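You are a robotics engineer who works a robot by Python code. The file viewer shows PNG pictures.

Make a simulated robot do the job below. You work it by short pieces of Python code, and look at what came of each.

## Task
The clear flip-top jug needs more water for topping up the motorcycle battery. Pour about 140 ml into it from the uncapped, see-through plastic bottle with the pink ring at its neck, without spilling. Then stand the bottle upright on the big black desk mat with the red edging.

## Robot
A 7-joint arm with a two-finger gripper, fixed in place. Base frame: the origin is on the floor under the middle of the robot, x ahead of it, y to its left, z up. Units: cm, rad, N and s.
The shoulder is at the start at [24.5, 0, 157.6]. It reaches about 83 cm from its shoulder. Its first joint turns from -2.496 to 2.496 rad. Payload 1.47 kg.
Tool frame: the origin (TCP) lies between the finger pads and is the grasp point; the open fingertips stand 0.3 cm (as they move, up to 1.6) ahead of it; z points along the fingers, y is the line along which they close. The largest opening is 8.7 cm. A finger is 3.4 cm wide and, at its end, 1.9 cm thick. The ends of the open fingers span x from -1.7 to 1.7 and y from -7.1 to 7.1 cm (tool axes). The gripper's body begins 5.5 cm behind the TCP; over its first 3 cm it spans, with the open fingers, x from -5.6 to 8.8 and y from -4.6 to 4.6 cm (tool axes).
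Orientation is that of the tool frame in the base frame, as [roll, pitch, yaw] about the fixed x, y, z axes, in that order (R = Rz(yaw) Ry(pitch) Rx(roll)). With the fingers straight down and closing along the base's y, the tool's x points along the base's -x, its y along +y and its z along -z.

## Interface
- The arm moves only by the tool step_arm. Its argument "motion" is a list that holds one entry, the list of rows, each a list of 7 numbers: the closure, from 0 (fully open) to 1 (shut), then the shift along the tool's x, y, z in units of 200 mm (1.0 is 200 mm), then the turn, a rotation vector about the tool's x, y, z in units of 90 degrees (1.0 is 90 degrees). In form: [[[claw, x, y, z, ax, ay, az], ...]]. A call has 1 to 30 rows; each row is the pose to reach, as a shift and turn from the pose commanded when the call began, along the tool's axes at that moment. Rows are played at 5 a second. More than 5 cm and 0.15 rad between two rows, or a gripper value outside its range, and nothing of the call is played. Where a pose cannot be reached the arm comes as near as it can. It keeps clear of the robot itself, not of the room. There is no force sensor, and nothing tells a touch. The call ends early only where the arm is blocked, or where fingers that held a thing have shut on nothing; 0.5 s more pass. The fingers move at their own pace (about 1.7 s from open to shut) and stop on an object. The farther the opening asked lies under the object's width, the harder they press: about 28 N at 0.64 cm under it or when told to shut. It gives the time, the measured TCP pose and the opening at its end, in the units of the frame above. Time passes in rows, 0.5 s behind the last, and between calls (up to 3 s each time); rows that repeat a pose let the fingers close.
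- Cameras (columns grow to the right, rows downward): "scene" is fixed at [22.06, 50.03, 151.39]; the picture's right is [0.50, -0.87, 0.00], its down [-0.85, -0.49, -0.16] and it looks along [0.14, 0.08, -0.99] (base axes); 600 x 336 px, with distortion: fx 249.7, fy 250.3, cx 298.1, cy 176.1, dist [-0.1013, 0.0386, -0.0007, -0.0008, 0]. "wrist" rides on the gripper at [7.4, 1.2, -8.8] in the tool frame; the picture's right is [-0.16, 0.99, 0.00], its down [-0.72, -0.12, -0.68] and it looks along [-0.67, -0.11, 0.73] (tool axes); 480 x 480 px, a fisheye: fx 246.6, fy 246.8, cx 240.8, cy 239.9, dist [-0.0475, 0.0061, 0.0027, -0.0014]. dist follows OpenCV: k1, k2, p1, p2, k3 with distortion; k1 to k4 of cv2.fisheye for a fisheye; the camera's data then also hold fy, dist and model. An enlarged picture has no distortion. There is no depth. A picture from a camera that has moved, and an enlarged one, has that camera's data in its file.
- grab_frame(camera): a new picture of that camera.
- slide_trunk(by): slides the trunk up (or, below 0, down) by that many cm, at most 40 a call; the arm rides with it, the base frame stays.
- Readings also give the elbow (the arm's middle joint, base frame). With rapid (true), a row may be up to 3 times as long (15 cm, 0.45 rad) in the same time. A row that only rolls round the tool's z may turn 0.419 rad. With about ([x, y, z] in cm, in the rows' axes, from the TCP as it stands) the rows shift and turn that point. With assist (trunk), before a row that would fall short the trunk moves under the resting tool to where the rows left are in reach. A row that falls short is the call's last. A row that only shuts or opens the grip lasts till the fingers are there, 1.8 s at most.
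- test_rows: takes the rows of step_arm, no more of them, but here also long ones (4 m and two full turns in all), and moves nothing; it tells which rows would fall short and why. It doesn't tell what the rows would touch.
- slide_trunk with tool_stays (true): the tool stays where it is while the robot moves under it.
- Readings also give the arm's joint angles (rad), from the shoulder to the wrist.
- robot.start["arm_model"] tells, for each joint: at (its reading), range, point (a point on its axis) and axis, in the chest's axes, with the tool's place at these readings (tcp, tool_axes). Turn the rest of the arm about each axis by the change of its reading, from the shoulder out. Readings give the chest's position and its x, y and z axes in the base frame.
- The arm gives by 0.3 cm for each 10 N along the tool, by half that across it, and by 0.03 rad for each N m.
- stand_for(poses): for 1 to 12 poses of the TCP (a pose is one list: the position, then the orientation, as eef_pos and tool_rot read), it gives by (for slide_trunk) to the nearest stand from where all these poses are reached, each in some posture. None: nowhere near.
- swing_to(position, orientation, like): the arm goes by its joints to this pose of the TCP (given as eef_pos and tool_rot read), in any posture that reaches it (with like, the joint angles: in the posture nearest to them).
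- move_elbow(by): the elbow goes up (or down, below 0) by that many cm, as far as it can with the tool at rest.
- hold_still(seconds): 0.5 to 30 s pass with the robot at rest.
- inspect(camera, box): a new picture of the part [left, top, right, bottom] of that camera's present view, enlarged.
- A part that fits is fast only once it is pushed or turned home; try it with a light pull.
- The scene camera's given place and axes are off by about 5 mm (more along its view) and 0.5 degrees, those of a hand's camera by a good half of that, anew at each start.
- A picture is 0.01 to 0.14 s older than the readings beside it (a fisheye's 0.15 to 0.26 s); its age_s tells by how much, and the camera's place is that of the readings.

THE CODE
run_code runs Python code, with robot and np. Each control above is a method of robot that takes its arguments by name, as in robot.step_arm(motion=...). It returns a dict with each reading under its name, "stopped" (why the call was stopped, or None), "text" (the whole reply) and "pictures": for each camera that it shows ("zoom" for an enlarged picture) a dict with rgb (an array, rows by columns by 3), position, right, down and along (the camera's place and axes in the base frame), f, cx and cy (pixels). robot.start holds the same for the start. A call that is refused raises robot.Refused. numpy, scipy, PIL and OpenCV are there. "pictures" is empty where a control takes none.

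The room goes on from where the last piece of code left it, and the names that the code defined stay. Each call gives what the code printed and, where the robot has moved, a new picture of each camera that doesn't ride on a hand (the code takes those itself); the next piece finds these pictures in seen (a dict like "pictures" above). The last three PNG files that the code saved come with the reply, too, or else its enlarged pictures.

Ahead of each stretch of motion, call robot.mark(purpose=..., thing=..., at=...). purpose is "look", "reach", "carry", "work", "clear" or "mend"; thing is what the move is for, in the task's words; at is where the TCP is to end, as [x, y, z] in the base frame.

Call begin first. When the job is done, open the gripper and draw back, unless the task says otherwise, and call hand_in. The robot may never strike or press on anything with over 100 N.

Request:
begin()

```text
The code runs in /workdir/runs/start0.
time: 0.0
eef_pos: [25.73, 25.83, 115.73]
tool_rot: [3.14, 0.0, -3.141]
width: 8.67
joint angles: [-1.611, 0.133, -0.625, 0.616, -1.703, -0.686, 0.618]
elbow: [12.83, 16.3, 134.01]
trunk travel left (down, up): [-86.6, 37.4]
chest position: [-0.08, -0.1, 149.18]
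chest axes: [[1.0, 0.0004, 0.0], [-0.0004, 1.0, 0.0], [0.0, 0.0, 1.0]]
at 0 s; pictures: scene
```

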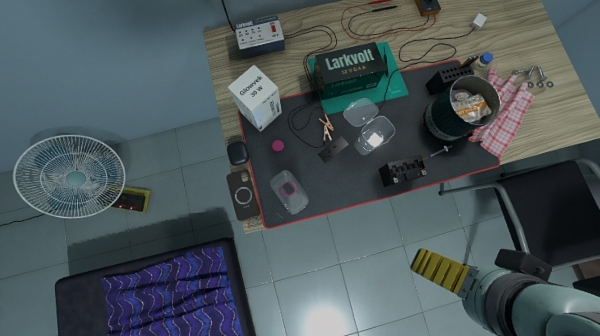

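```python
from PIL import Image
import cv2
print(robot.start.keys())
print(robot.start['arm_model'])
print(robot.start['text'])
def save(p,name,scale=1):
    im=Image.fromarray(np.array(p['rgb']).astype(np.uint8))
    if scale!=1: im=im.resize((int(im.width*scale),int(im.height*scale)),Image.LANCZOS)
    im.save(name)
r=robot.inspect(camera='scene',box=[200,0,600,260])
z0=r['pictures']['zoom'];print({k:v for k,v in z0.items() if k!='rgb'},z0['rgb'].shape)
save(z0,'z0.png')
r=robot.inspect(camera='scene',box=[240,140,340,240])
z1=r['pictures']['zoom'];print({k:v for k,v in z1.items() if k!='rgb'},z1['rgb'].shape)
save(z1,'z1.png')
r=robot.inspect(camera='scene',box=[320,80,420,180])
z2=r['pictures']['zoom'];print({k:v for k,v in z2.items() if k!='rgb'})
save(z2,'z2.png')
```

```text
dict_keys(['stopped', 'text', 'time', 'eef_pos', 'tool_rot', 'width', 'joint angles', 'elbow', 'trunk travel left (down, up)', 'chest position', 'chest axes', 'pictures', 'arm_model'])
{'at': [-1.61024, 0.1323, -0.62413, 0.61593, -1.70431, -0.68661, 0.6175], 'range': [[-2.46091, 2.46091], [-0.41888, 0.64577], [-0.62832, 0.62832], [-0.29671, 0.64577], [-2.86234, 2.86234], [-0.68068, 0.68068], [-3.00197, 3.00197]], 'point': [[24.5, 0.0, 8.5], [24.43, 1.85, -9.19], [21.55, 5.03, -17.04], [12.74, 16.52, -15.1], [16.12, 18.92, -12.89], [25.76, 25.79, -15.18], [25.76, 25.79, -21.18]], 'axis': [[0.0, 0.0, -1.0], [2.9977, 0.1181, 0.0], [0.0726, -1.843, -0.7733], [1.2092, 1.5155, -3.4987], [0.7192, 0.5115, 0.4702], [1.7393, -2.4444, -0.0012], [0.0, 0.0005, -1.0]], 'slides': [False, False, False, False, False, False, False], 'tcp': [25.76, 25.8, -33.42], 'tool_axes': [[-1.0, -0.0009, 0.0], [-0.0009, 1.0, 0.0005], [0.0, 0.0005, -1.0]]}
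time: 0.0
eef_pos: [25.73, 25.83, 115.73]
tool_rot: [3.14, 0.0, -3.141]
width: 8.67
joint angles: [-1.611, 0.133, -0.625, 0.616, -1.703, -0.686, 0.618]
elbow: [12.83, 16.3, 134.01]
trunk travel left (down, up): [-86.6, 37.4]
chest position: [-0.08, -0.1, 149.18]
chest axes: [[1.0, 0.0004, 0.0], [-0.0004, 1.0, 0.0], [0.0, 0.0, 1.0]]
{'position': array([ 22.06,  50.03, 151.39]), 'right': array([ 0.5001, -0.8659,  0.    ]), 'down': array([-0.8541, -0.4933, -0.1645]), 'along': array([ 0.1425,  0.0823, -0.9864]), 'f': 301.7, 'cx': 186.9, 'cy': 223.9, 'age_s': 0.091} (332, 600, 3)
{'position': array([ 22.06,  50.03, 151.39]), 'right': array([ 0.5001, -0.8659,  0.    ]), 'down': array([-0.8541, -0.4933, -0.1645]), 'along': array([ 0.1425,  0.0823, -0.9864]), 'f': 822.0, 'cx': 326.9, 'cy': 119.3, 'age_s': 0.091} (332, 600, 3)
{'position': array([ 22.06,  50.03, 151.39]), 'right': array([ 0.5001, -0.8659,  0.    ]), 'down': array([-0.8541, -0.4933, -0.1645]), 'along': array([ 0.1425,  0.0823, -0.9864]), 'f': 802.4, 'cx': 61.5, 'cy': 319.0, 'age_s': 0.091}
at 0 s; pictures: z0.png, z1.png, z2.png
```

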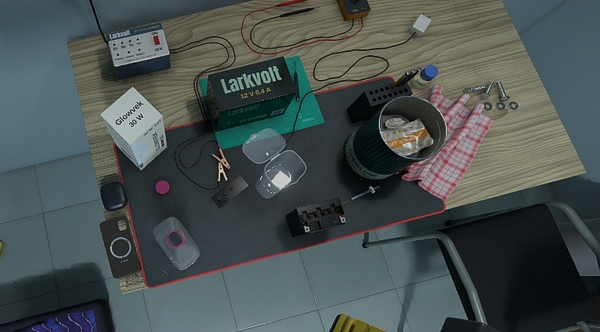

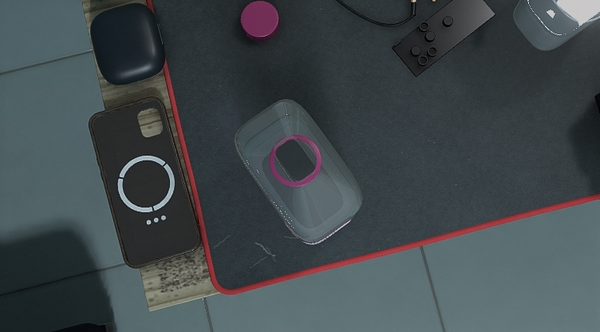

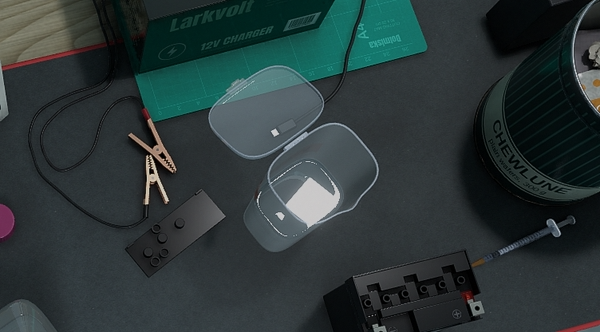

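```python
r=robot.inspect(camera='scene',box=[262,164,318,220])
zb=r['pictures']['zoom'];print({k:v for k,v in zb.items() if k!='rgb'})
save(zb,'zb.png',2)
r=robot.inspect(camera='scene',box=[340,96,400,158])
zj=r['pictures']['zoom'];print({k:v for k,v in zj.items() if k!='rgb'})
save(zj,'zj.png',2)
r=robot.grab_frame(camera='wrist')
w0=r['pictures']['wrist'];print({k:v for k,v in w0.items() if k!='rgb'})
save(w0,'w0.png',2)
```

```text
{'position': array([ 22.06,  50.03, 151.39]), 'right': array([ 0.5001, -0.8659,  0.    ]), 'down': array([-0.8541, -0.4933, -0.1645]), 'along': array([ 0.1425,  0.0823, -0.9864]), 'f': 1477.4, 'cx': 348.0, 'cy': 71.5, 'age_s': 0.091}
{'position': array([ 22.06,  50.03, 151.39]), 'right': array([ 0.5001, -0.8659,  0.    ]), 'down': array([-0.8541, -0.4933, -0.1645]), 'along': array([ 0.1425,  0.0823, -0.9864]), 'f': 1298.5, 'cx': -81.4, 'cy': 425.9, 'age_s': 0.091}
{'position': array([ 18.23,  27.02, 124.59]), 'right': array([0.1579, 0.9874, 0.0013]), 'down': array([ 0.7243, -0.1167,  0.6795]), 'along': array([ 0.6711, -0.1064, -0.7336]), 'f': 246.6, 'cx': 240.8, 'cy': 239.9, 'fy': 246.8, 'dist': array([-0.0475,  0.0061,  0.0027, -0.0014]), 'model': 'fisheye', 'age_s': 0.205}
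at 0 s; pictures: zb.png, zj.png, w0.png
```

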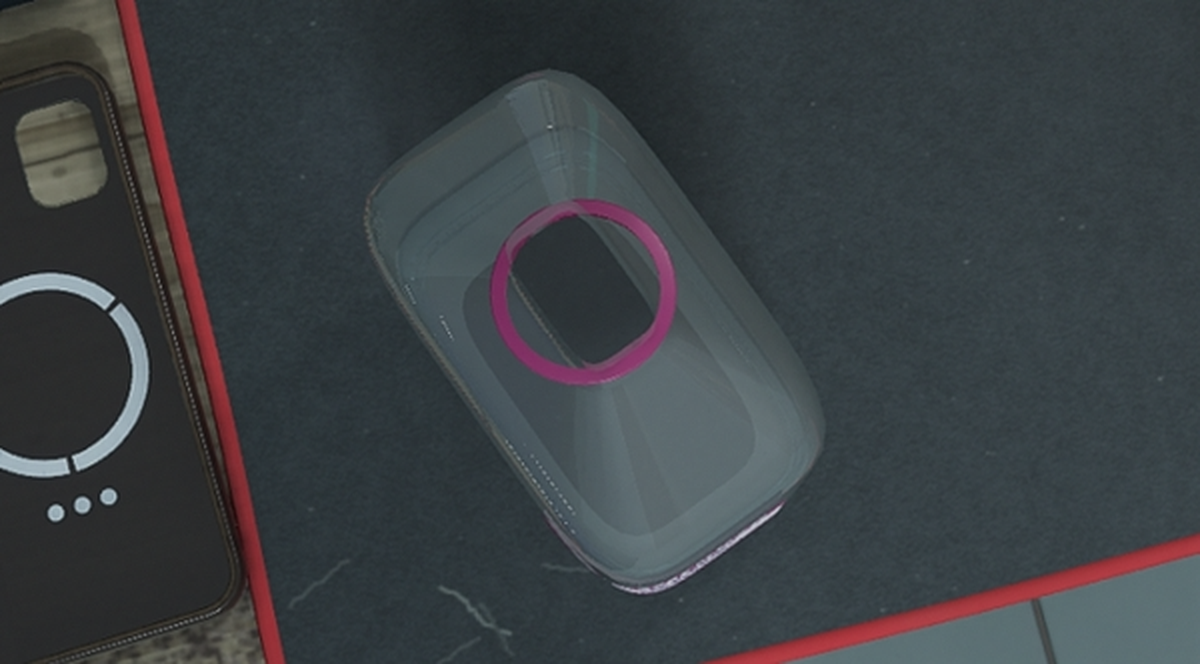

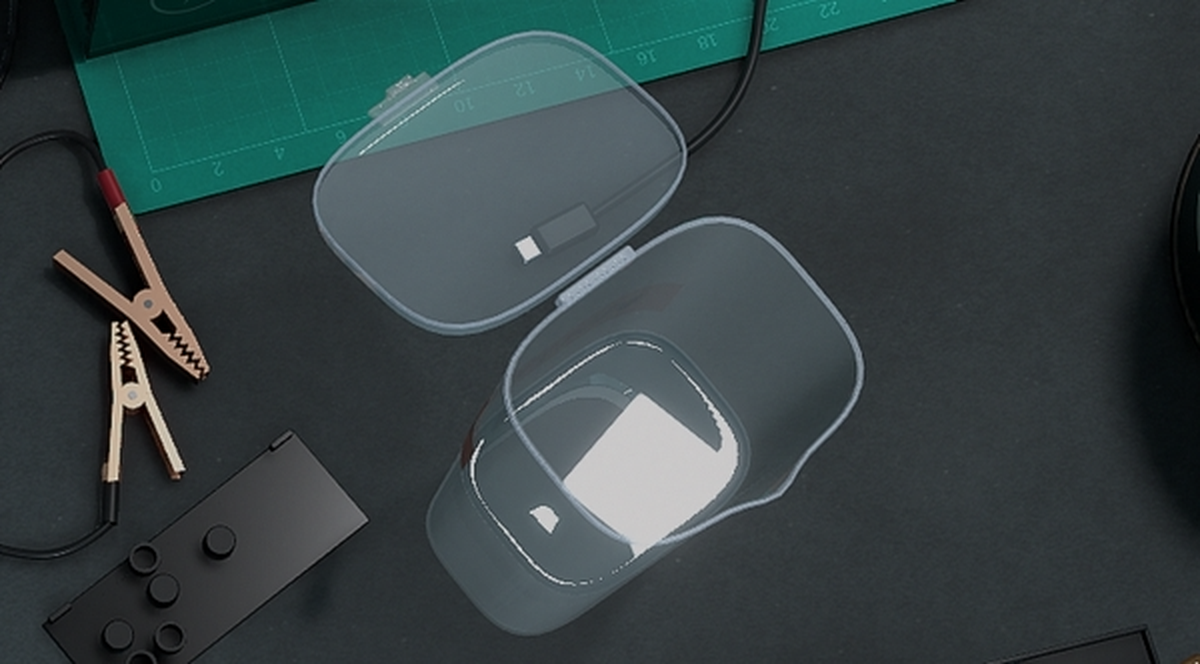

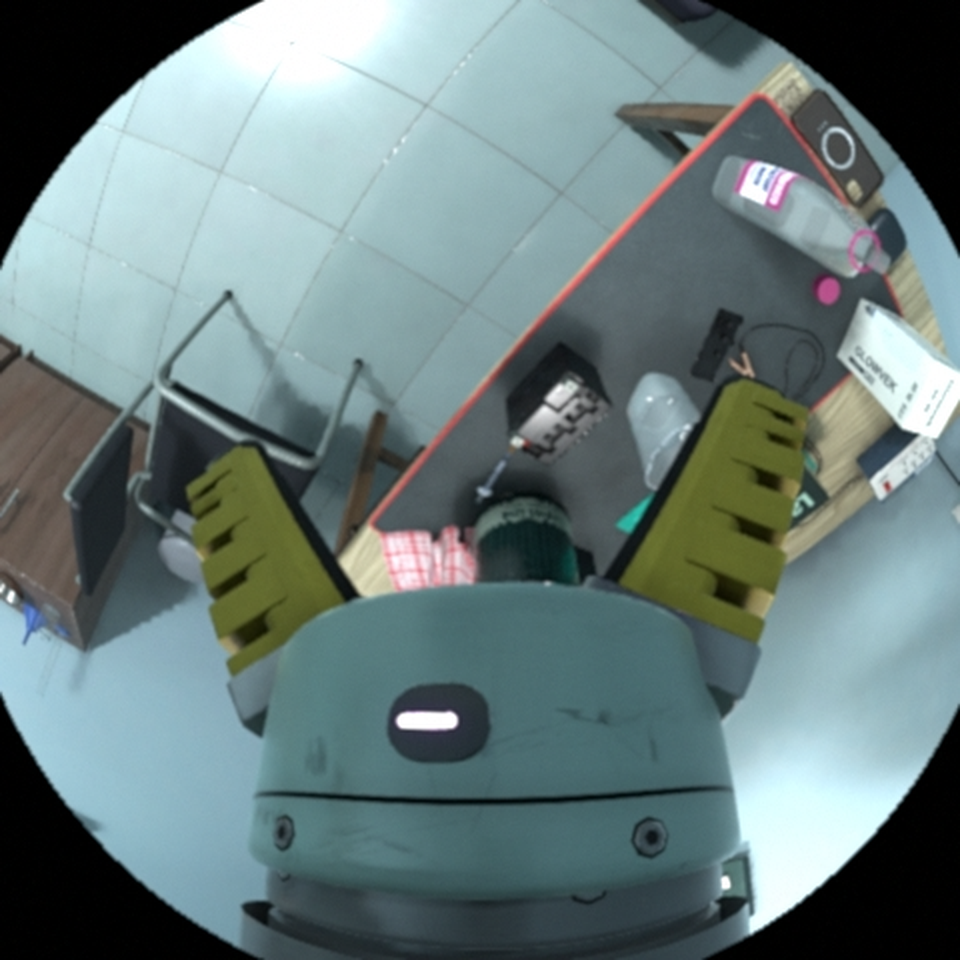

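```python
r=robot.inspect(camera='wrist',box=[345,55,455,165])
wb=r['pictures']['zoom'];print({k:v for k,v in wb.items() if k!='rgb'},wb['rgb'].shape)
save(wb,'wb.png',2)
r=robot.inspect(camera='wrist',box=[290,165,380,255])
wj=r['pictures']['zoom'];print({k:v for k,v in wj.items() if k!='rgb'})
save(wj,'wj.png',2)
r=robot.inspect(camera='wrist',box=[180,40,460,320])
wa=r['pictures']['zoom'];print({k:v for k,v in wa.items() if k!='rgb'})
save(wa,'wa.png',2)
```

```text
{'position': array([ 18.23,  27.02, 124.59]), 'right': array([0.1579, 0.9874, 0.0013]), 'down': array([ 0.7243, -0.1167,  0.6795]), 'along': array([ 0.6711, -0.1064, -0.7336]), 'f': 265.9, 'cx': -90.4, 'cy': 570.0, 'age_s': 0.205} (480, 480, 3)
{'position': array([ 18.23,  27.02, 124.59]), 'right': array([0.1579, 0.9874, 0.0013]), 'down': array([ 0.7243, -0.1167,  0.6795]), 'along': array([ 0.6711, -0.1064, -0.7336]), 'f': 1019.1, 'cx': -207.0, 'cy': 388.9, 'age_s': 0.205}
{'position': array([ 18.23,  27.02, 124.59]), 'right': array([0.1579, 0.9874, 0.0013]), 'down': array([ 0.7243, -0.1167,  0.6795]), 'along': array([ 0.6711, -0.1064, -0.7336]), 'f': 180.4, 'cx': 93.1, 'cy': 386.6, 'age_s': 0.205}
at 0 s; pictures: wb.png, wj.png, wa.png
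```

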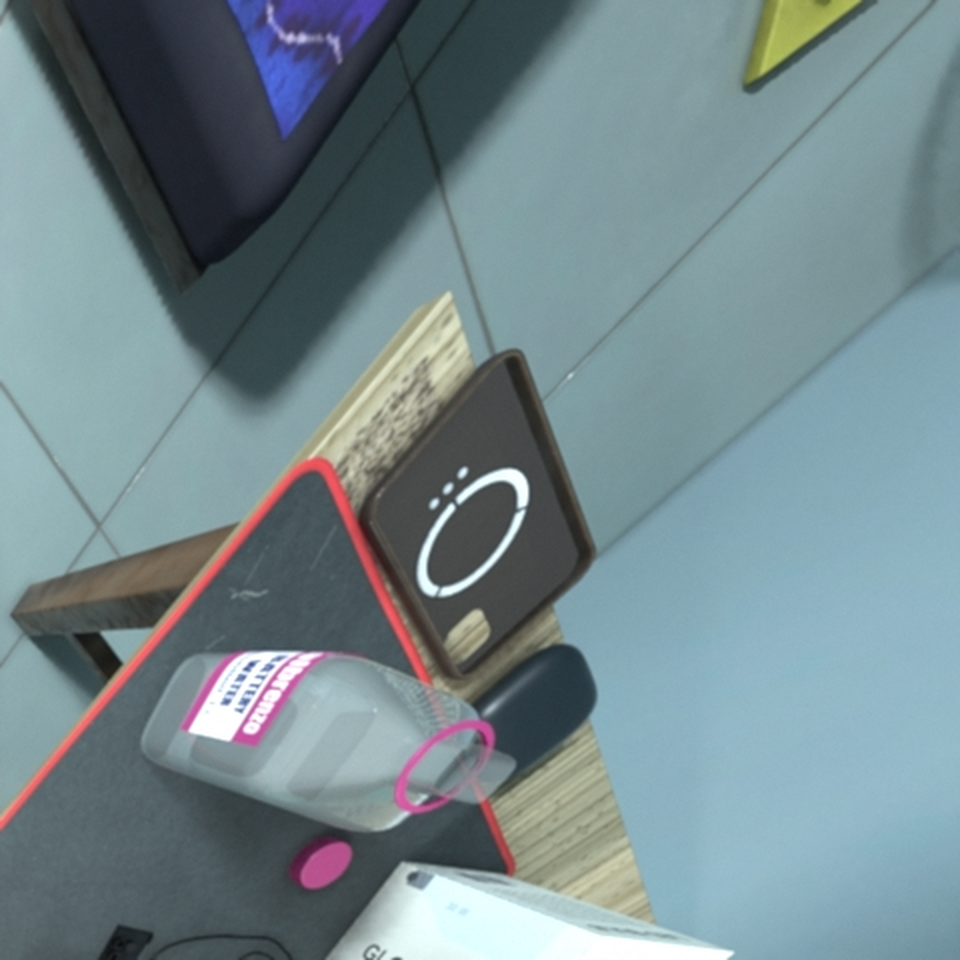

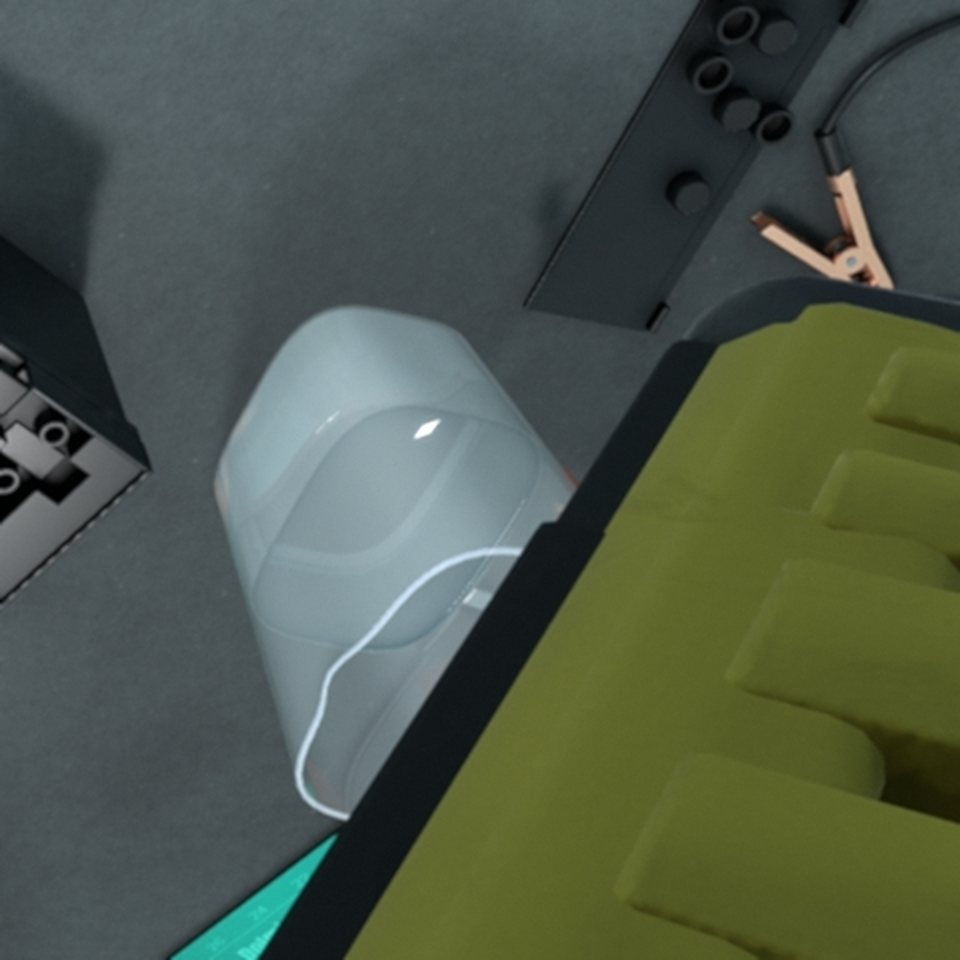

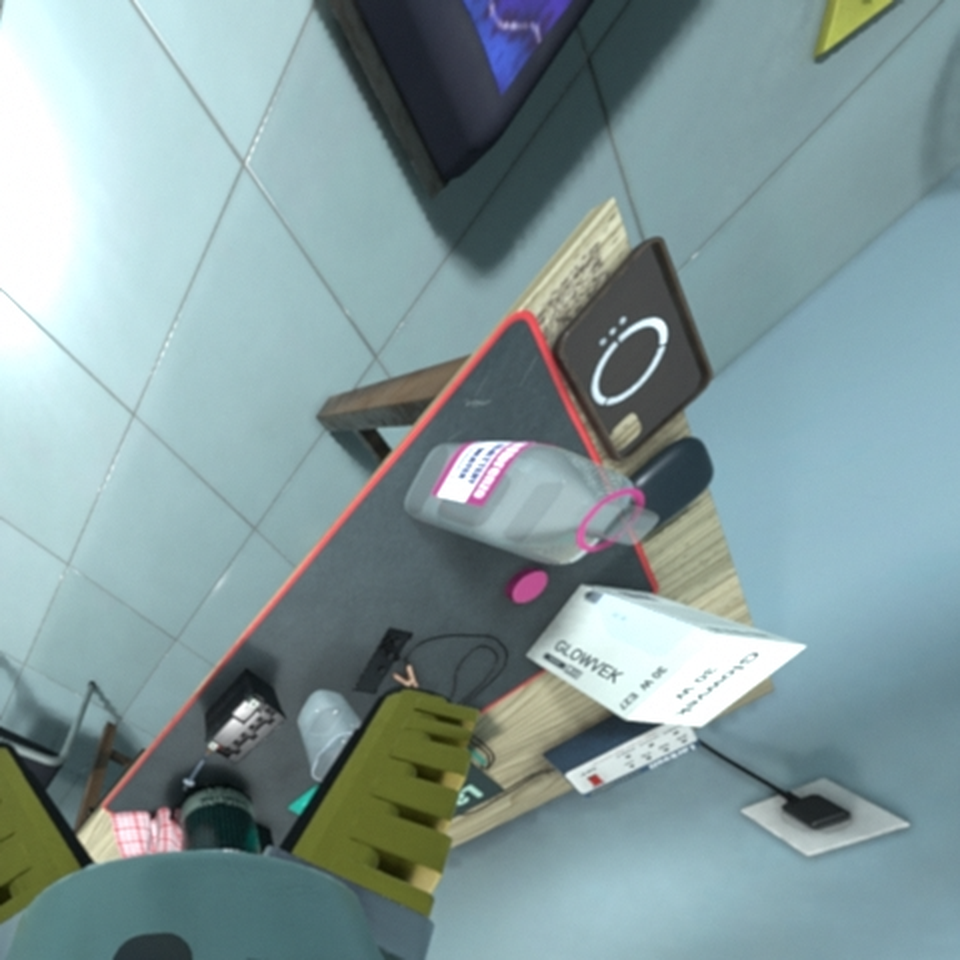

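```python
from scipy.spatial.transform import Rotation as Rot
from scipy.optimize import least_squares
np.set_printoptions(precision=3,suppress=True,linewidth=150)
def ray(p,u,v,s=1):
    u=(u+0.5)/s-0.5; v=(v+0.5)/s-0.5
    fy=p.get('fy',p['f'])
    if 'dist' in p:
        K=np.array([[p['f'],0,p['cx']],[0,fy,p['cy']],[0,0,1.]])
        pt=np.array([[[u,v]]],float)
        if p.get('model')=='fisheye': x,y=cv2.fisheye.undistortPoints(pt,K,np.array(p['dist'],float))[0,0]
        else: x,y=cv2.undistortPoints(pt,K,np.array(p['dist'],float))[0,0]
    else:
        x=(u-p['cx'])/p['f'];y=(v-p['cy'])/fy
    d=x*np.array(p['right'])+y*np.array(p['down'])+np.array(p['along'])
    return np.array(p['position'],float),d/np.linalg.norm(d)
def proj(p,P,s=1):
    P=np.atleast_2d(P)-np.array(p['position'])
    c=np.stack([P@p['right'],P@p['down'],P@p['along']],1)
    fy=p.get('fy',p['f'])
    if 'dist' in p:
        K=np.array([[p['f'],0,p['cx']],[0,fy,p['cy']],[0,0,1.]])
        if p.get('model')=='fisheye': uv=cv2.fisheye.projectPoints(c[None],np.zeros(3),np.zeros(3),K,np.array(p['dist'],float))[0][0]
        else: uv=cv2.projectPoints(c,np.zeros(3),np.zeros(3),K,np.array(p['dist'],float))[0][:,0]
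    else:
        uv=np.stack([p['f']*c[:,0]/c[:,2]+p['cx'],fy*c[:,1]/c[:,2]+p['cy']],1)
    return (uv+0.5)*s-0.5
def tri(*rays):
    A=np.zeros((3,3));b=np.zeros(3)
    for o,d in rays:
        M=np.eye(3)-np.outer(d,d);A+=M;b+=M@o
    P=np.linalg.solve(A,b)
    return P,[round(float(np.linalg.norm(np.cross(P-o,d))),2) for o,d in rays]
def onz(r,z):
    o,d=r;return o+d*(z-o[2])/d[2]
print('cap',tri(ray(z1,259,19),ray(wb,325,864,2)))
print('mat corner',tri(ray(z1,221,292),ray(wb,318,460,2)))
print('phone mid dot',tri(ray(zb,82,505,2),ray(wb,448,488,2)))
print('ring',tri(ray(zb,583,291,2),ray(wb,445,766,2)))
print('plate corner',tri(ray(zj,368,520,2),ray(wj,526,305,2)))
print('plate knob',tri(ray(zj,220,541,2),ray(wj,692,194,2)))
print('clip pivot',tri(ray(zj,133,395,2),ray(wj,852,262,2)))
print('spout',tri(ray(zj,783,494,2),ray(wj,329,673,2)))
print('scratch',tri(ray(zb,470,605,2),ray(wb,250,594,2)))
```

```text
cap (array([37.988, 66.648, 76.38 ]), [0.02, 0.02])
mat corner (array([14.725, 56.723, 75.485]), [0.2, 0.2])
phone mid dot (array([17.134, 65.425, 74.638]), [0.11, 0.11])
ring (array([26.743, 55.205, 94.591]), [0.08, 0.08])
plate corner (array([49.742, 47.58 , 75.849]), [0.01, 0.01])
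plate knob (array([46.813, 51.111, 76.285]), [0.01, 0.01])
clip pivot (array([49.442, 55.576, 76.392]), [0.02, 0.02])
spout (array([51.   , 39.266, 88.235]), [0.06, 0.06])
scratch (array([19.989, 55.446, 74.569]), [0.15, 0.15])
at 0 s; pictures: none, as the robot has not moved
```

```python
for n,pts,z in [('bottle outline',[(365,215),(380,172),(440,125),(520,73),(550,68),(590,85),(700,225),(800,365),(823,425),(815,470),(780,510),(650,592),(610,585),(550,515),(440,365)],90),
 ('ring',[(490,291),(677,291),(583,198),(583,385)],94.6),('mouth',[(510,262),(565,215),(595,218),(657,305),(652,330),(600,365),(575,360)],96.5)]:
    print(n);print(np.array([onz(ray(zb,u,v,2),z) for u,v in pts]))
for n,pts,z in [('rim',[(505,385),(520,340),(560,305),(635,250),(690,221),(725,218),(765,235),(820,295),(858,350),(858,390),(830,432),(800,465),(783,494),(740,508),(690,535),(655,543),(620,532),(565,482),(520,425)],88.2),
 ('lid',[(315,200),(345,140),(400,90),(480,50),(540,32),(590,45),(680,130),(685,165),(650,220),(560,290),(460,332),(400,315),(330,245)],90)]:
    print(n);print(np.array([onz(ray(zj,u,v,2),z) for u,v in pts]))
r=robot.inspect(camera='wrist',box=[405,105,450,145])
wb1=r['pictures']['zoom'];print({k:v for k,v in wb1.items() if k!='rgb'})
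save(wb1,'wb1.png',2)
r=robot.inspect(camera='wrist',box=[352,72,412,128])
wb2=r['pictures']['zoom'];print({k:v for k,v in wb2.items() if k!='rgb'})
save(wb2,'wb2.png',2)
```

```text
bottle outline
[[26.134 60.413 90.   ]
 [27.074 60.611 90.   ]
 [28.566 60.033 90.   ]
 [30.371 59.14  90.   ]
 [30.781 58.645 90.   ]
 [30.888 57.728 90.   ]
 [29.465 54.222 90.   ]
 [27.96  50.951 90.   ]
 [27.117 49.922 90.   ]
 [26.226 49.606 90.   ]
 [25.151 49.825 90.   ]
 [22.363 51.308 90.   ]
 [22.075 52.091 90.   ]
 [22.689 53.883 90.   ]
 [24.215 57.436 90.   ]]
ring
[[25.766 56.778 94.6  ]
 [27.574 53.649 94.6  ]
 [28.232 56.141 94.6  ]
 [25.098 54.304 94.6  ]]
mouth
[[26.299 56.507 96.5  ]
 [27.579 56.066 96.5  ]
 [27.811 55.55  96.5  ]
 [26.975 53.72  96.5  ]
 [26.524 53.566 96.5  ]
 [25.475 54.075 96.5  ]
 [25.323 54.525 96.5  ]]
rim
[[50.108 46.633 88.2  ]
 [51.363 46.858 88.2  ]
 [52.707 46.407 88.2  ]
 [54.987 45.423 88.2  ]
 [56.395 44.558 88.2  ]
 [56.918 43.815 88.2  ]
 [57.019 42.717 88.2  ]
 [56.272 40.771 88.2  ]
 [55.434 39.274 88.2  ]
 [54.478 38.801 88.2  ]
 [53.123 38.922 88.2  ]
 [51.963 39.191 88.2  ]
 [51.066 39.222 88.2  ]
 [50.196 39.997 88.2  ]
 [48.935 40.77  88.2  ]
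 [48.309 41.438 88.2  ]
 [48.124 42.332 88.2  ]
 [48.593 44.133 88.2  ]
 [49.357 45.812 88.2  ]]
lid
[[51.222 53.087 90.   ]
 [53.003 53.19  90.   ]
 [54.877 52.622 90.   ]
 [56.84  51.378 90.   ]
 [58.031 50.29  90.   ]
 [58.35  49.033 90.   ]
 [57.449 46.027 90.   ]
 [56.679 45.495 90.   ]
 [54.941 45.591 90.   ]
 [52.182 46.69  90.   ]
 [49.969 48.333 90.   ]
 [49.616 49.829 90.   ]
 [50.363 52.2   90.   ]]
{'position': array([ 18.23,  27.02, 124.59]), 'right': array([0.158, 0.987, 0.001]), 'down': array([ 0.724, -0.117,  0.679]), 'along': array([ 0.671, -0.106, -0.734]), 'f': 787.6, 'cx': -688.7, 'cy': 815.3, 'age_s': 0.205}
{'position': array([ 18.23,  27.02, 124.59]), 'right': array([0.158, 0.987, 0.001]), 'down': array([ 0.724, -0.117,  0.679]), 'along': array([ 0.671, -0.106, -0.734]), 'f': 789.7, 'cx': -425.3, 'cy': 896.9, 'age_s': 0.205}
at 0 s; pictures: wb1.png, wb2.png
```

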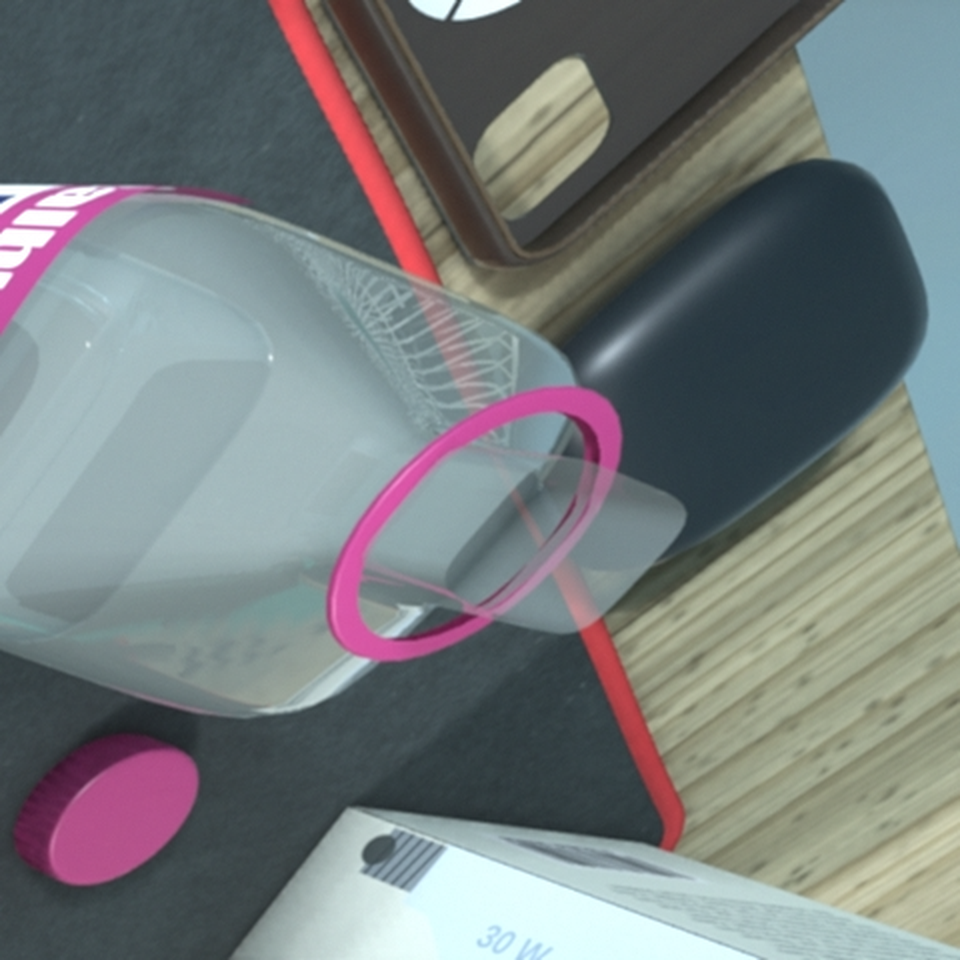

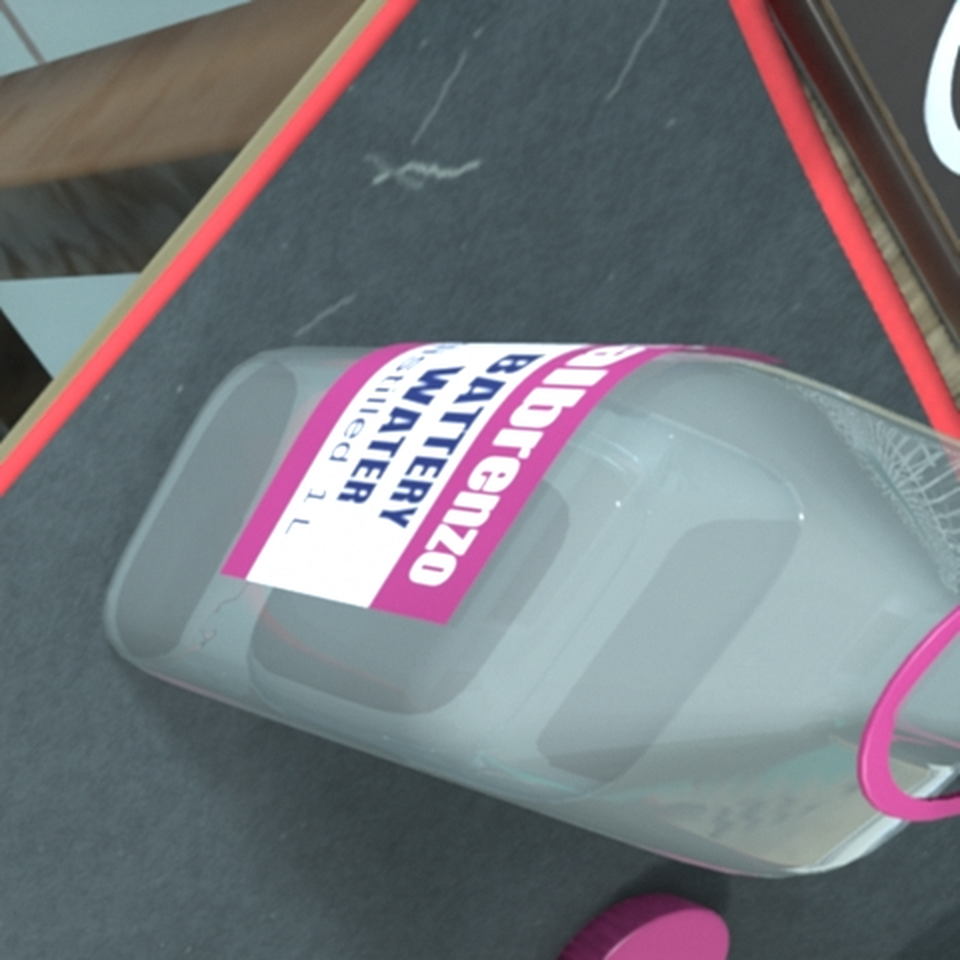

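```python
r=robot.inspect(camera='scene',box=[352,113,400,158])
zj2=r['pictures']['zoom'];print({k:v for k,v in zj2.items() if k!='rgb'})
def crop(p,box,s,name,gain=None,grid=None,curves=None):
    a=np.array(p['rgb']).astype(np.float32)
    l,t,rr,b=box
    a=a[t:b,l:rr]
    if gain: a=np.clip((a-gain[0])/(gain[1]-gain[0])*255,0,255)
    a=cv2.resize(a,None,fx=s,fy=s,interpolation=cv2.INTER_CUBIC).clip(0,255).astype(np.uint8).copy()
    if grid:
        for x in range((l//grid+1)*grid,rr,grid):
            X=int((x-l+0.5)*s);cv2.line(a,(X,0),(X,10),(255,255,0),1);cv2.putText(a,str(x),(X-12,22),0,0.4,(255,255,0),1)
        for y in range((t//grid+1)*grid,b,grid):
            Y=int((y-t+0.5)*s);cv2.line(a,(0,Y),(10,Y),(255,255,0),1);cv2.putText(a,str(y),(12,Y+4),0,0.4,(255,255,0),1)
    if curves:
        for P,col in curves:
            uv=(proj(p,P)-[l,t]+0.5)*s-0.5
            for u,v in uv:
                if abs(u)<5000 and abs(v)<5000: cv2.circle(a,(int(round(u)),int(round(v))),1,col,-1)
    if name: Image.fromarray(a).save(name)
    return a
crop(zj2,(120,0,480,332),3,'a.png',gain=(30,170),grid=20)
crop(wj,(90,130,330,430),3,'b.png',gain=(90,210),grid=20)
r=robot.inspect(camera='scene',box=[370,60,510,200])
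zt=r['pictures']['zoom'];save(zt,'zt.png',2)
r=robot.inspect(camera='wrist',box=[230,160,320,300])
wt=r['pictures']['zoom']
```

```text
{'position': array([ 22.06,  50.03, 151.39]), 'right': array([ 0.5  , -0.866,  0.   ]), 'down': array([-0.854, -0.493, -0.165]), 'along': array([ 0.142,  0.082, -0.986]), 'f': 1794.4, 'cx': -269.5, 'cy': 462.5, 'age_s': 0.091}
at 0 s; pictures: a.png, b.png, zt.png
```

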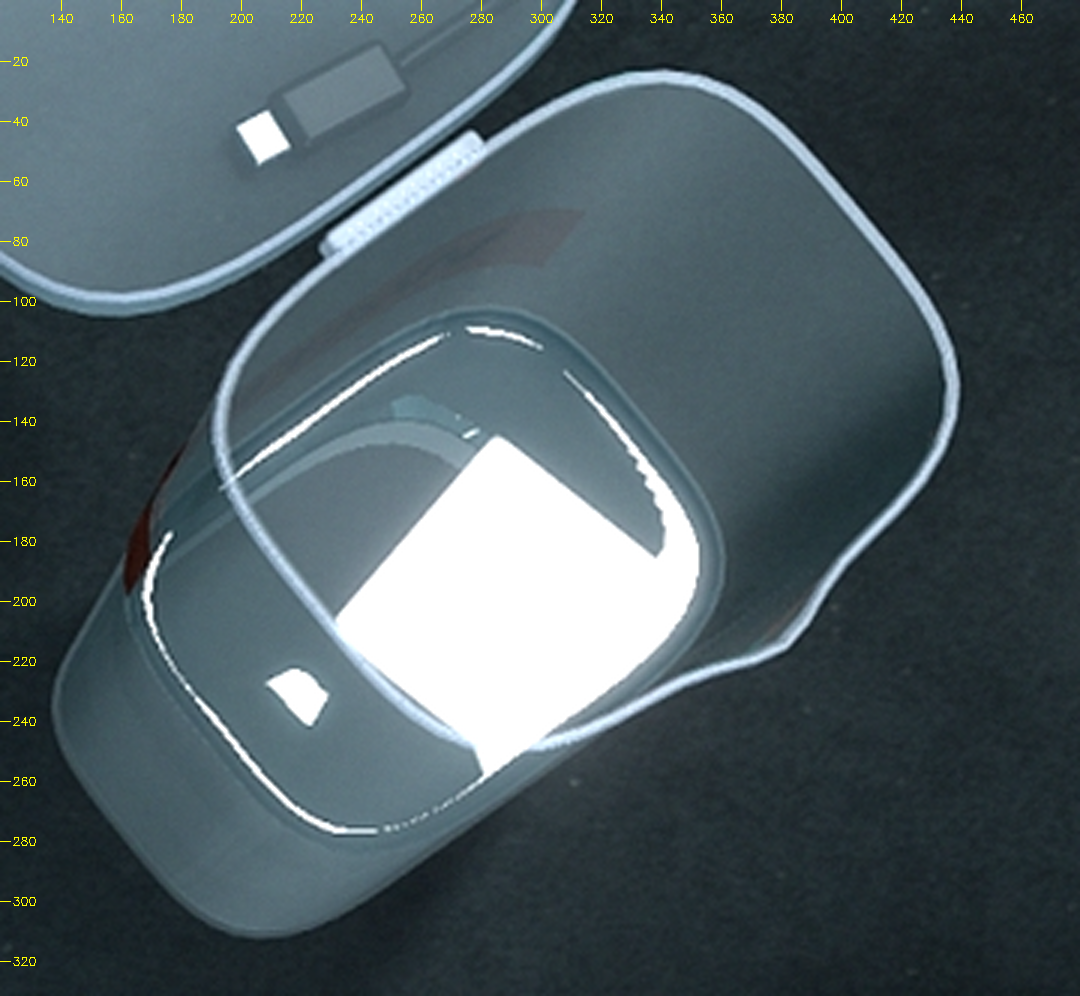

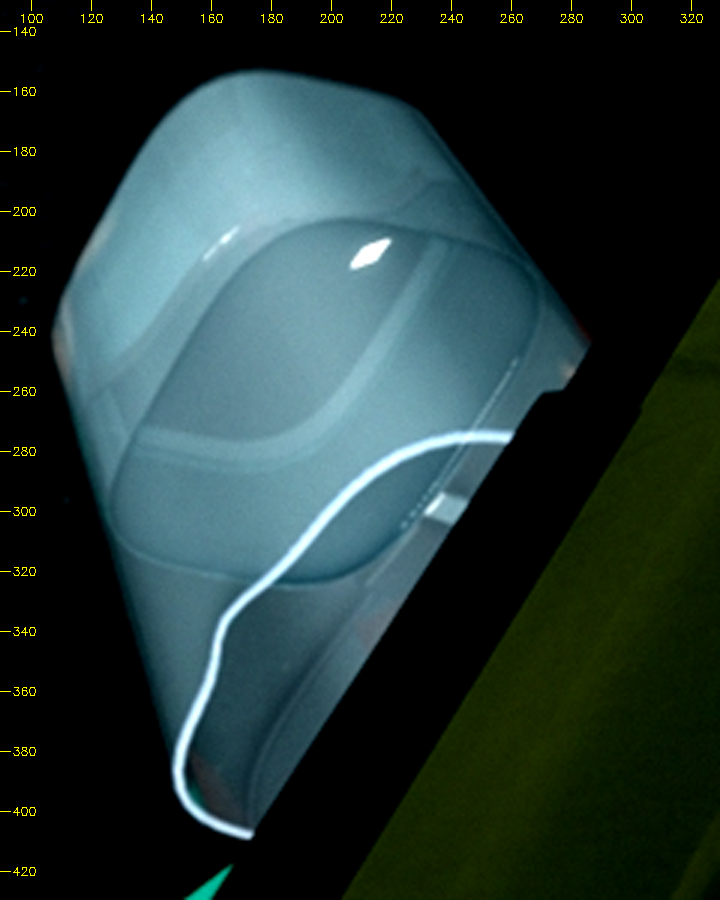

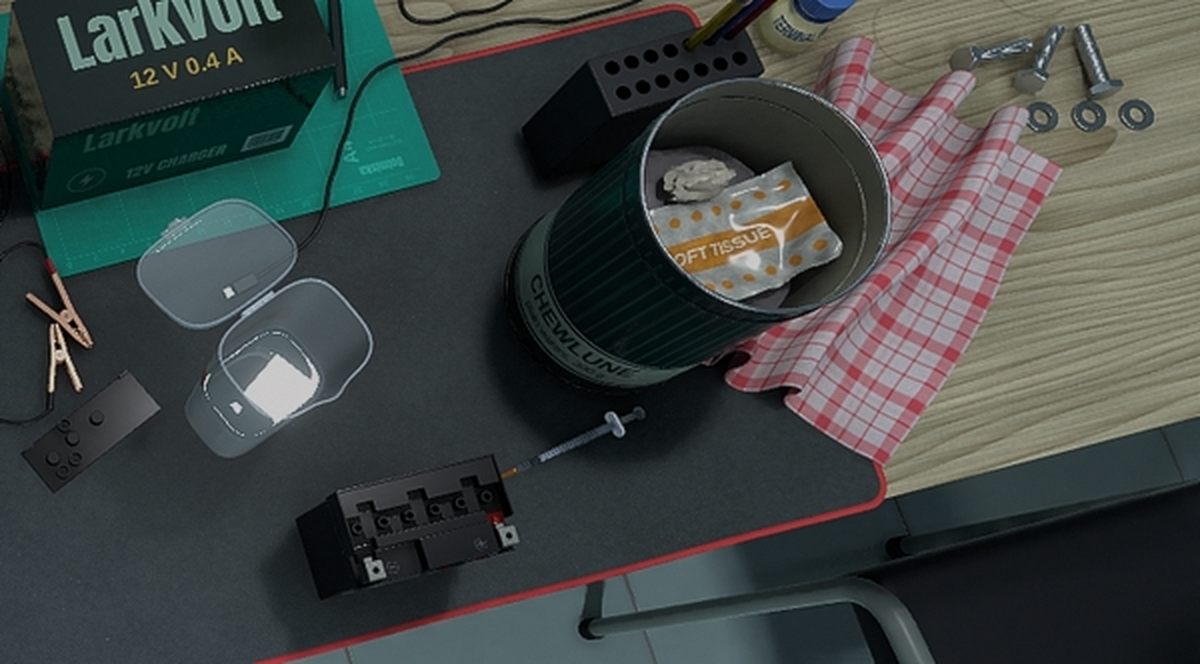

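```python
def cpt(pts,l,t,s): return [((u+0.5)/s-0.5+l,(v+0.5)/s-0.5+t) for u,v in pts]
def se(c,yaw,a,b,n,z,N=120):
    t=np.linspace(0,2*np.pi,N,endpoint=False)
    r=(np.abs(np.cos(t))**n+np.abs(np.sin(t))**n)**(-1/n)
    x=a*r*np.cos(t);y=b*r*np.sin(t)
    return np.stack([c[0]+x*np.cos(yaw)-y*np.sin(yaw),c[1]+x*np.sin(yaw)+y*np.cos(yaw),np.full(N,z)],1)
def sed(p,pts,c,yaw,a,b,n,z):
    P=np.array([onz(ray(p,u,v),z) for u,v in pts])[:,:2]-c
    x=P@[np.cos(yaw),np.sin(yaw)];y=P@[-np.sin(yaw),np.cos(yaw)]
    k=(np.abs(x/a)**n+np.abs(y/b)**n)**(1/n)
    return (1-1/k)*np.hypot(x,y)
rimS=cpt([(221,430),(232,370),(262,320),(310,273),(520,129),(590,90),(665,76),(730,93),(790,142),(860,222),(920,298),(948,355),(952,400),(935,460),(600,722),(555,742),(440,732),(380,680),(320,610),(270,545),(235,485)],120,0,3)
watS=cpt([(126,600),(140,655),(185,720),(240,785),(290,830),(345,846),(400,838),(445,817),(660,665),(705,615),(724,555),(705,495),(650,425),(590,357),(545,320),(490,306),(430,322),(350,368),(270,425),(190,487)],120,0,3)
basS=cpt([(53,705),(62,750),(100,810),(160,885),(205,925),(260,938),(320,923),(380,888)],120,0,3)
rimW=cpt([(505,437),(450,439),(400,455),(350,490),(310,535),(200,705),(183,745),(180,780),(200,812),(245,833)],90,130,3)
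watW=cpt([(350,218),(290,228),(240,268),(190,335),(140,425),(112,495),(120,540),(170,567),(230,580),(330,582),(385,555),(430,505),(515,370),(538,305),(520,265),(450,234)],90,130,3)
basW=cpt([(260,70),(210,80),(165,118),(120,188),(80,265),(57,315),(330,80),(390,95)],90,130,3)
def res(x):
    c=x[:2];yaw,n,rat,ar,zr,aw,zw,ab,zb_=x[2:]
    o=[]
    for p,pts,a,z in [(zj2,rimS,ar,zr),(wj,rimW,ar,zr),(zj2,watS,aw,zw),(wj,watW,aw,zw),(zj2,basS,ab,zb_),(wj,basW,ab,zb_)]:
        o+=list(sed(p,pts,c,yaw,a,a*rat,n,z))
    return np.array(o)
s=least_squares(res,[52.6,42.8,-0.4,3.5,0.78,4.3,88.2,3.8,79.5,3.5,75.5]);J=s.x;print(J,np.std(s.fun));print(s.fun)
cur=[(se(J[:2],J[2],J[5],J[5]*J[4],J[3],J[6]),(255,0,0)),(se(J[:2],J[2],J[7],J[7]*J[4],J[3],J[8]),(0,255,0)),(se(J[:2],J[2],J[9],J[9]*J[4],J[3],J[10]),(255,255,0))]
crop(zj2,(120,0,480,332),3,'a.png',gain=(30,170),grid=20,curves=cur)
crop(wj,(90,130,330,430),3,'b.png',gain=(90,210),grid=20,curves=cur)
save(wt,'wt.png',2)
```

```text
[52.567 42.809 -0.404  3.663  0.769  4.273 88.063  3.79  81.396  3.749 76.514] 0.05381996053367029
[-0.074 -0.009  0.063  0.082 -0.03  -0.     0.006  0.032  0.025  0.021  0.029  0.055  0.07   0.134  0.05   0.073  0.028 -0.041 -0.048 -0.074 -0.096
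 -0.021 -0.014  0.022  0.057  0.057  0.02  -0.015 -0.074 -0.139 -0.141  0.024  0.051  0.06   0.048  0.033 -0.045 -0.082 -0.098  0.003  0.04   0.072
  0.072  0.042  0.035  0.05   0.029 -0.033 -0.031 -0.012  0.004  0.     0.043 -0.001  0.02  -0.032 -0.083 -0.071 -0.037 -0.036 -0.058  0.052  0.056
 -0.055 -0.067 -0.054  0.035 -0.038  0.007  0.038  0.064  0.076  0.014 -0.027 -0.04  -0.013  0.039  0.013 -0.021 -0.062 -0.07  -0.008 -0.006]
at 0 s; pictures: a.png, b.png, wt.png
```

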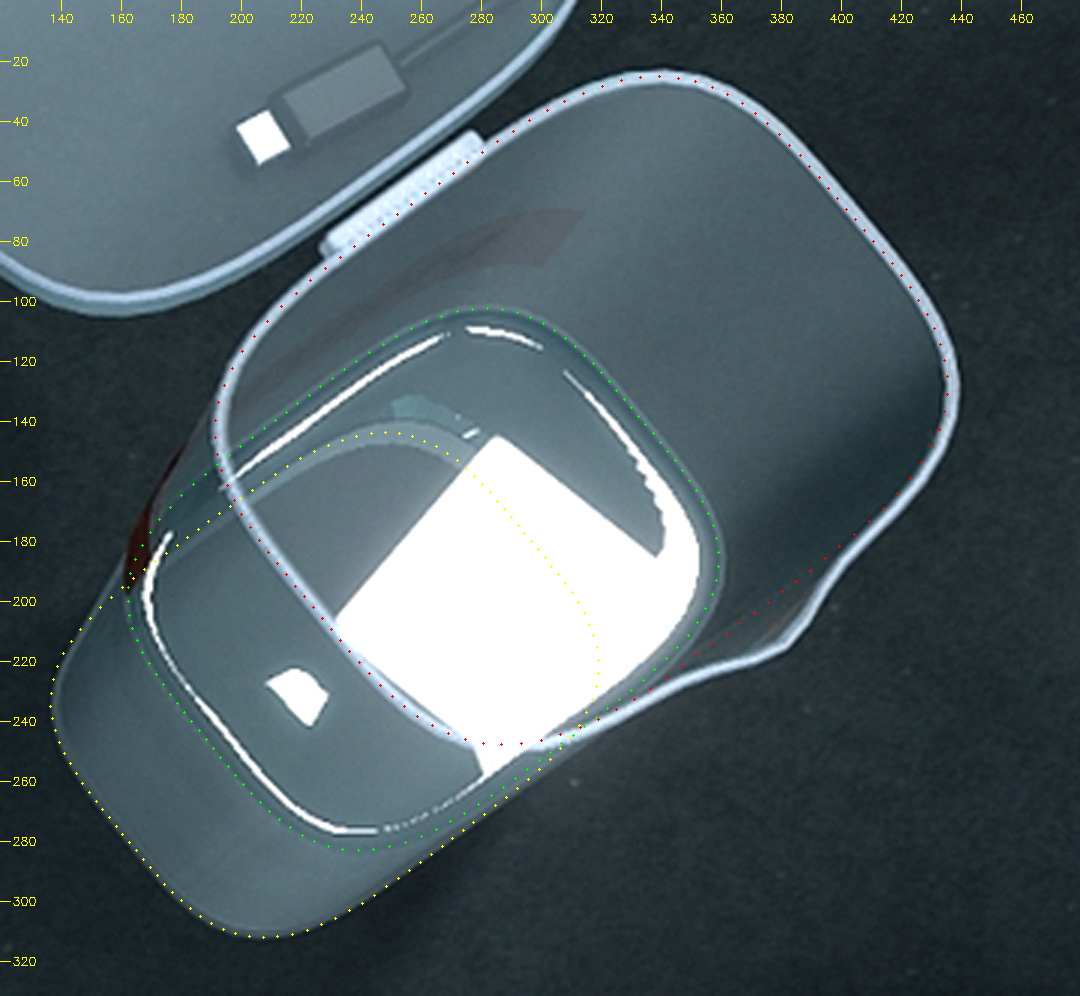

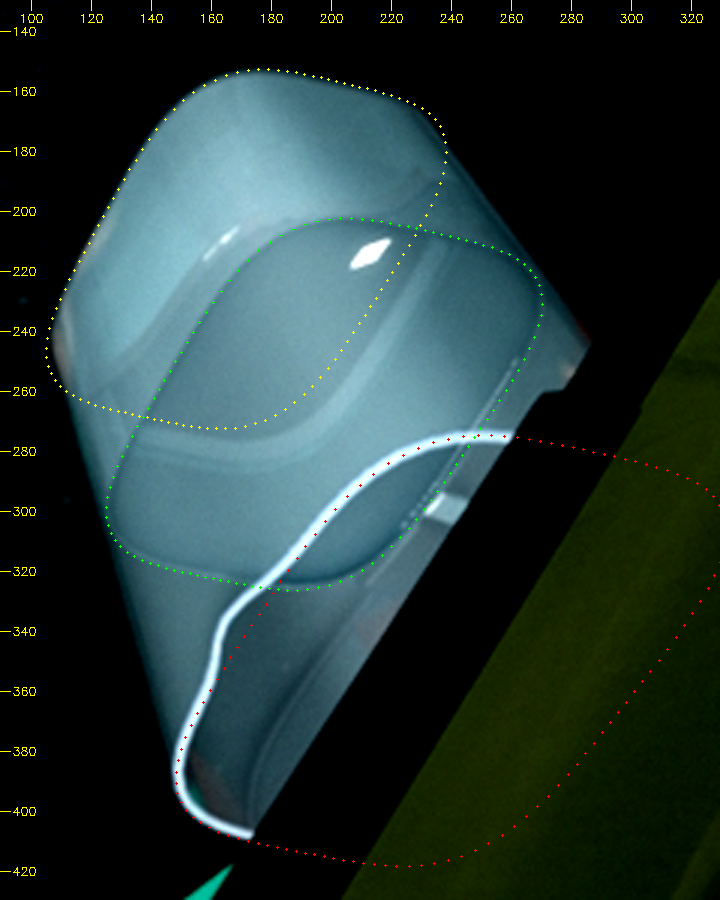

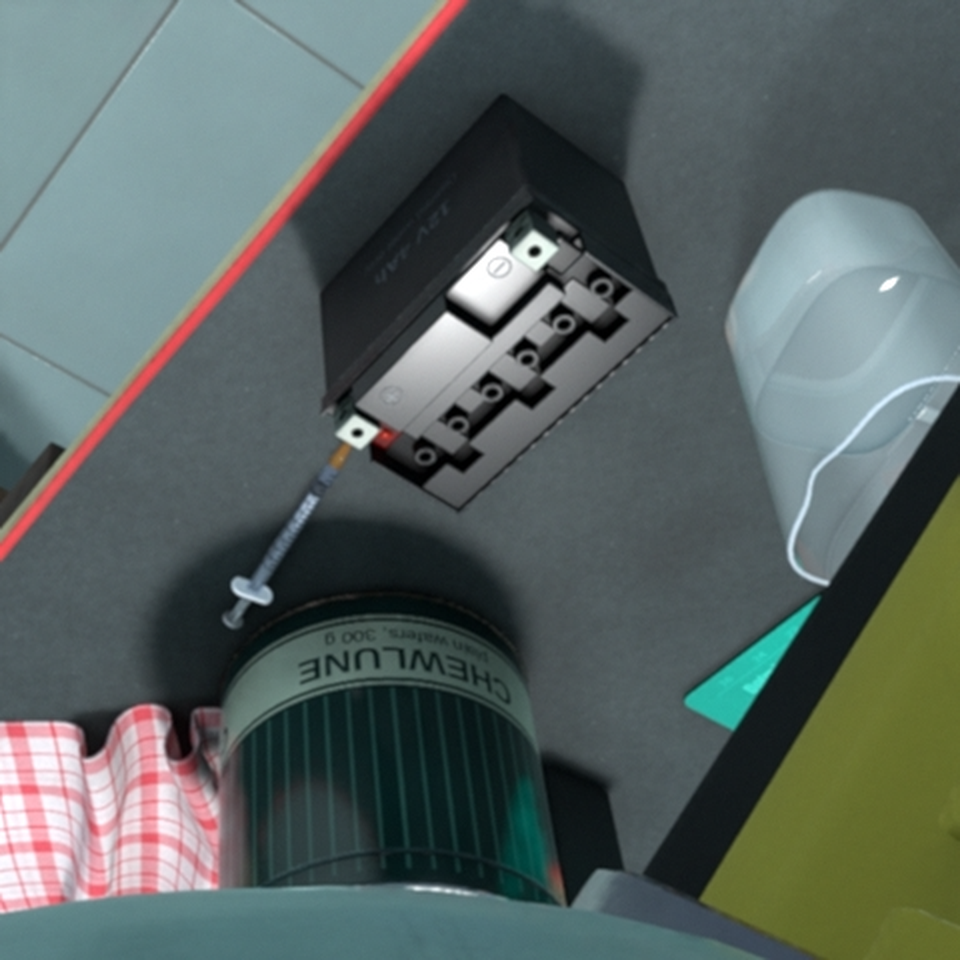

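```python
print('bat term -',tri(ray(zt,375,570,2),ray(wt,535,250,2)))
print('bat term +',tri(ray(zt,508,535,2),ray(wt,357,432,2)))
print('bat c1',tri(ray(zt,337,490,2),ray(wt,676,315,2)))
print('bat c2',tri(ray(zt,493,455,2),ray(wt,459,511,2)))
print('green corner',tri(ray(zt,439,177,2),ray(wt,685,703,2)))
print('syringe',tri(ray(zt,616,425,2),ray(wt,251,591,2)))
for z in (88,90,92,94):
    P=np.array([onz(ray(zt,u,v,2),z) for u,v in [(642,170),(745,78),(890,215),(790,313),(680,270)]]);print(z,P[:,:2].ravel(), onz(ray(wt,440,887,2),z))
print('tin base',[onz(ray(zt,u,v,2),75.5) for u,v in [(505,285),(540,360),(620,393),(545,215)]])
print('lark base',[onz(ray(zt,u,v,2),75.7) for u,v in [(40,210),(285,155)]])
print('mat edge',[onz(ray(z0,u,v),75.5) for u,v in [(147,287),(444,211),(393,76),(116,147)]])
crop(zb,(160,20,440,310),3.5,'a.png',gain=(50,130),grid=20)
crop(wb2,(40,150,480,460),2.5,'b.png',gain=(120,200),grid=20)
crop(wb1,(0,80,360,380),3,'c.png',gain=(60,200),grid=20)
```

```text
bat term - (array([44.181, 31.731, 84.501]), [0.06, 0.06])
bat term + (array([50.055, 25.766, 84.705]), [0.0, 0.0])
bat c1 (array([47.548, 35.949, 84.121]), [0.04, 0.04])
bat c2 (array([54.104, 28.757, 84.666]), [0.08, 0.08])
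green corner (array([74.542, 38.493, 76.826]), [0.16, 0.16])
syringe (array([63.642, 20.133, 77.526]), [0.14, 0.14])
88 [73.438 29.549 82.294 26.519 78.282 15.272 69.411 18.094 68.626 24.907] [70.791 26.629 88.   ]
90 [71.817 30.195 80.394 27.261 76.509 16.369 67.917 19.102 67.157 25.7  ] [67.918 26.65  90.   ]
92 [70.196 30.841 78.494 28.003 74.735 17.465 66.423 20.11  65.688 26.492] [65.045 26.671 92.   ]
94 [68.575 31.487 76.593 28.745 72.961 18.562 64.929 21.117 64.219 27.285] [62.172 26.693 94.   ]
tin base [array([70.447, 30.412, 75.5  ]), array([66.57 , 25.844, 75.5  ]), array([67.182, 19.903, 75.5  ]), array([76.796, 30.187, 75.5  ])]
lark base [array([58.636, 62.21 , 75.7  ]), array([71.394, 48.741, 75.7  ])]
mat edge [array([14.457, 56.992, 75.5  ]), array([68.956,  0.863, 75.5  ]), array([97.705, 27.626, 75.5  ]), array([41.559, 83.097, 75.5  ])]
at 0 s; pictures: a.png, b.png, c.png
```

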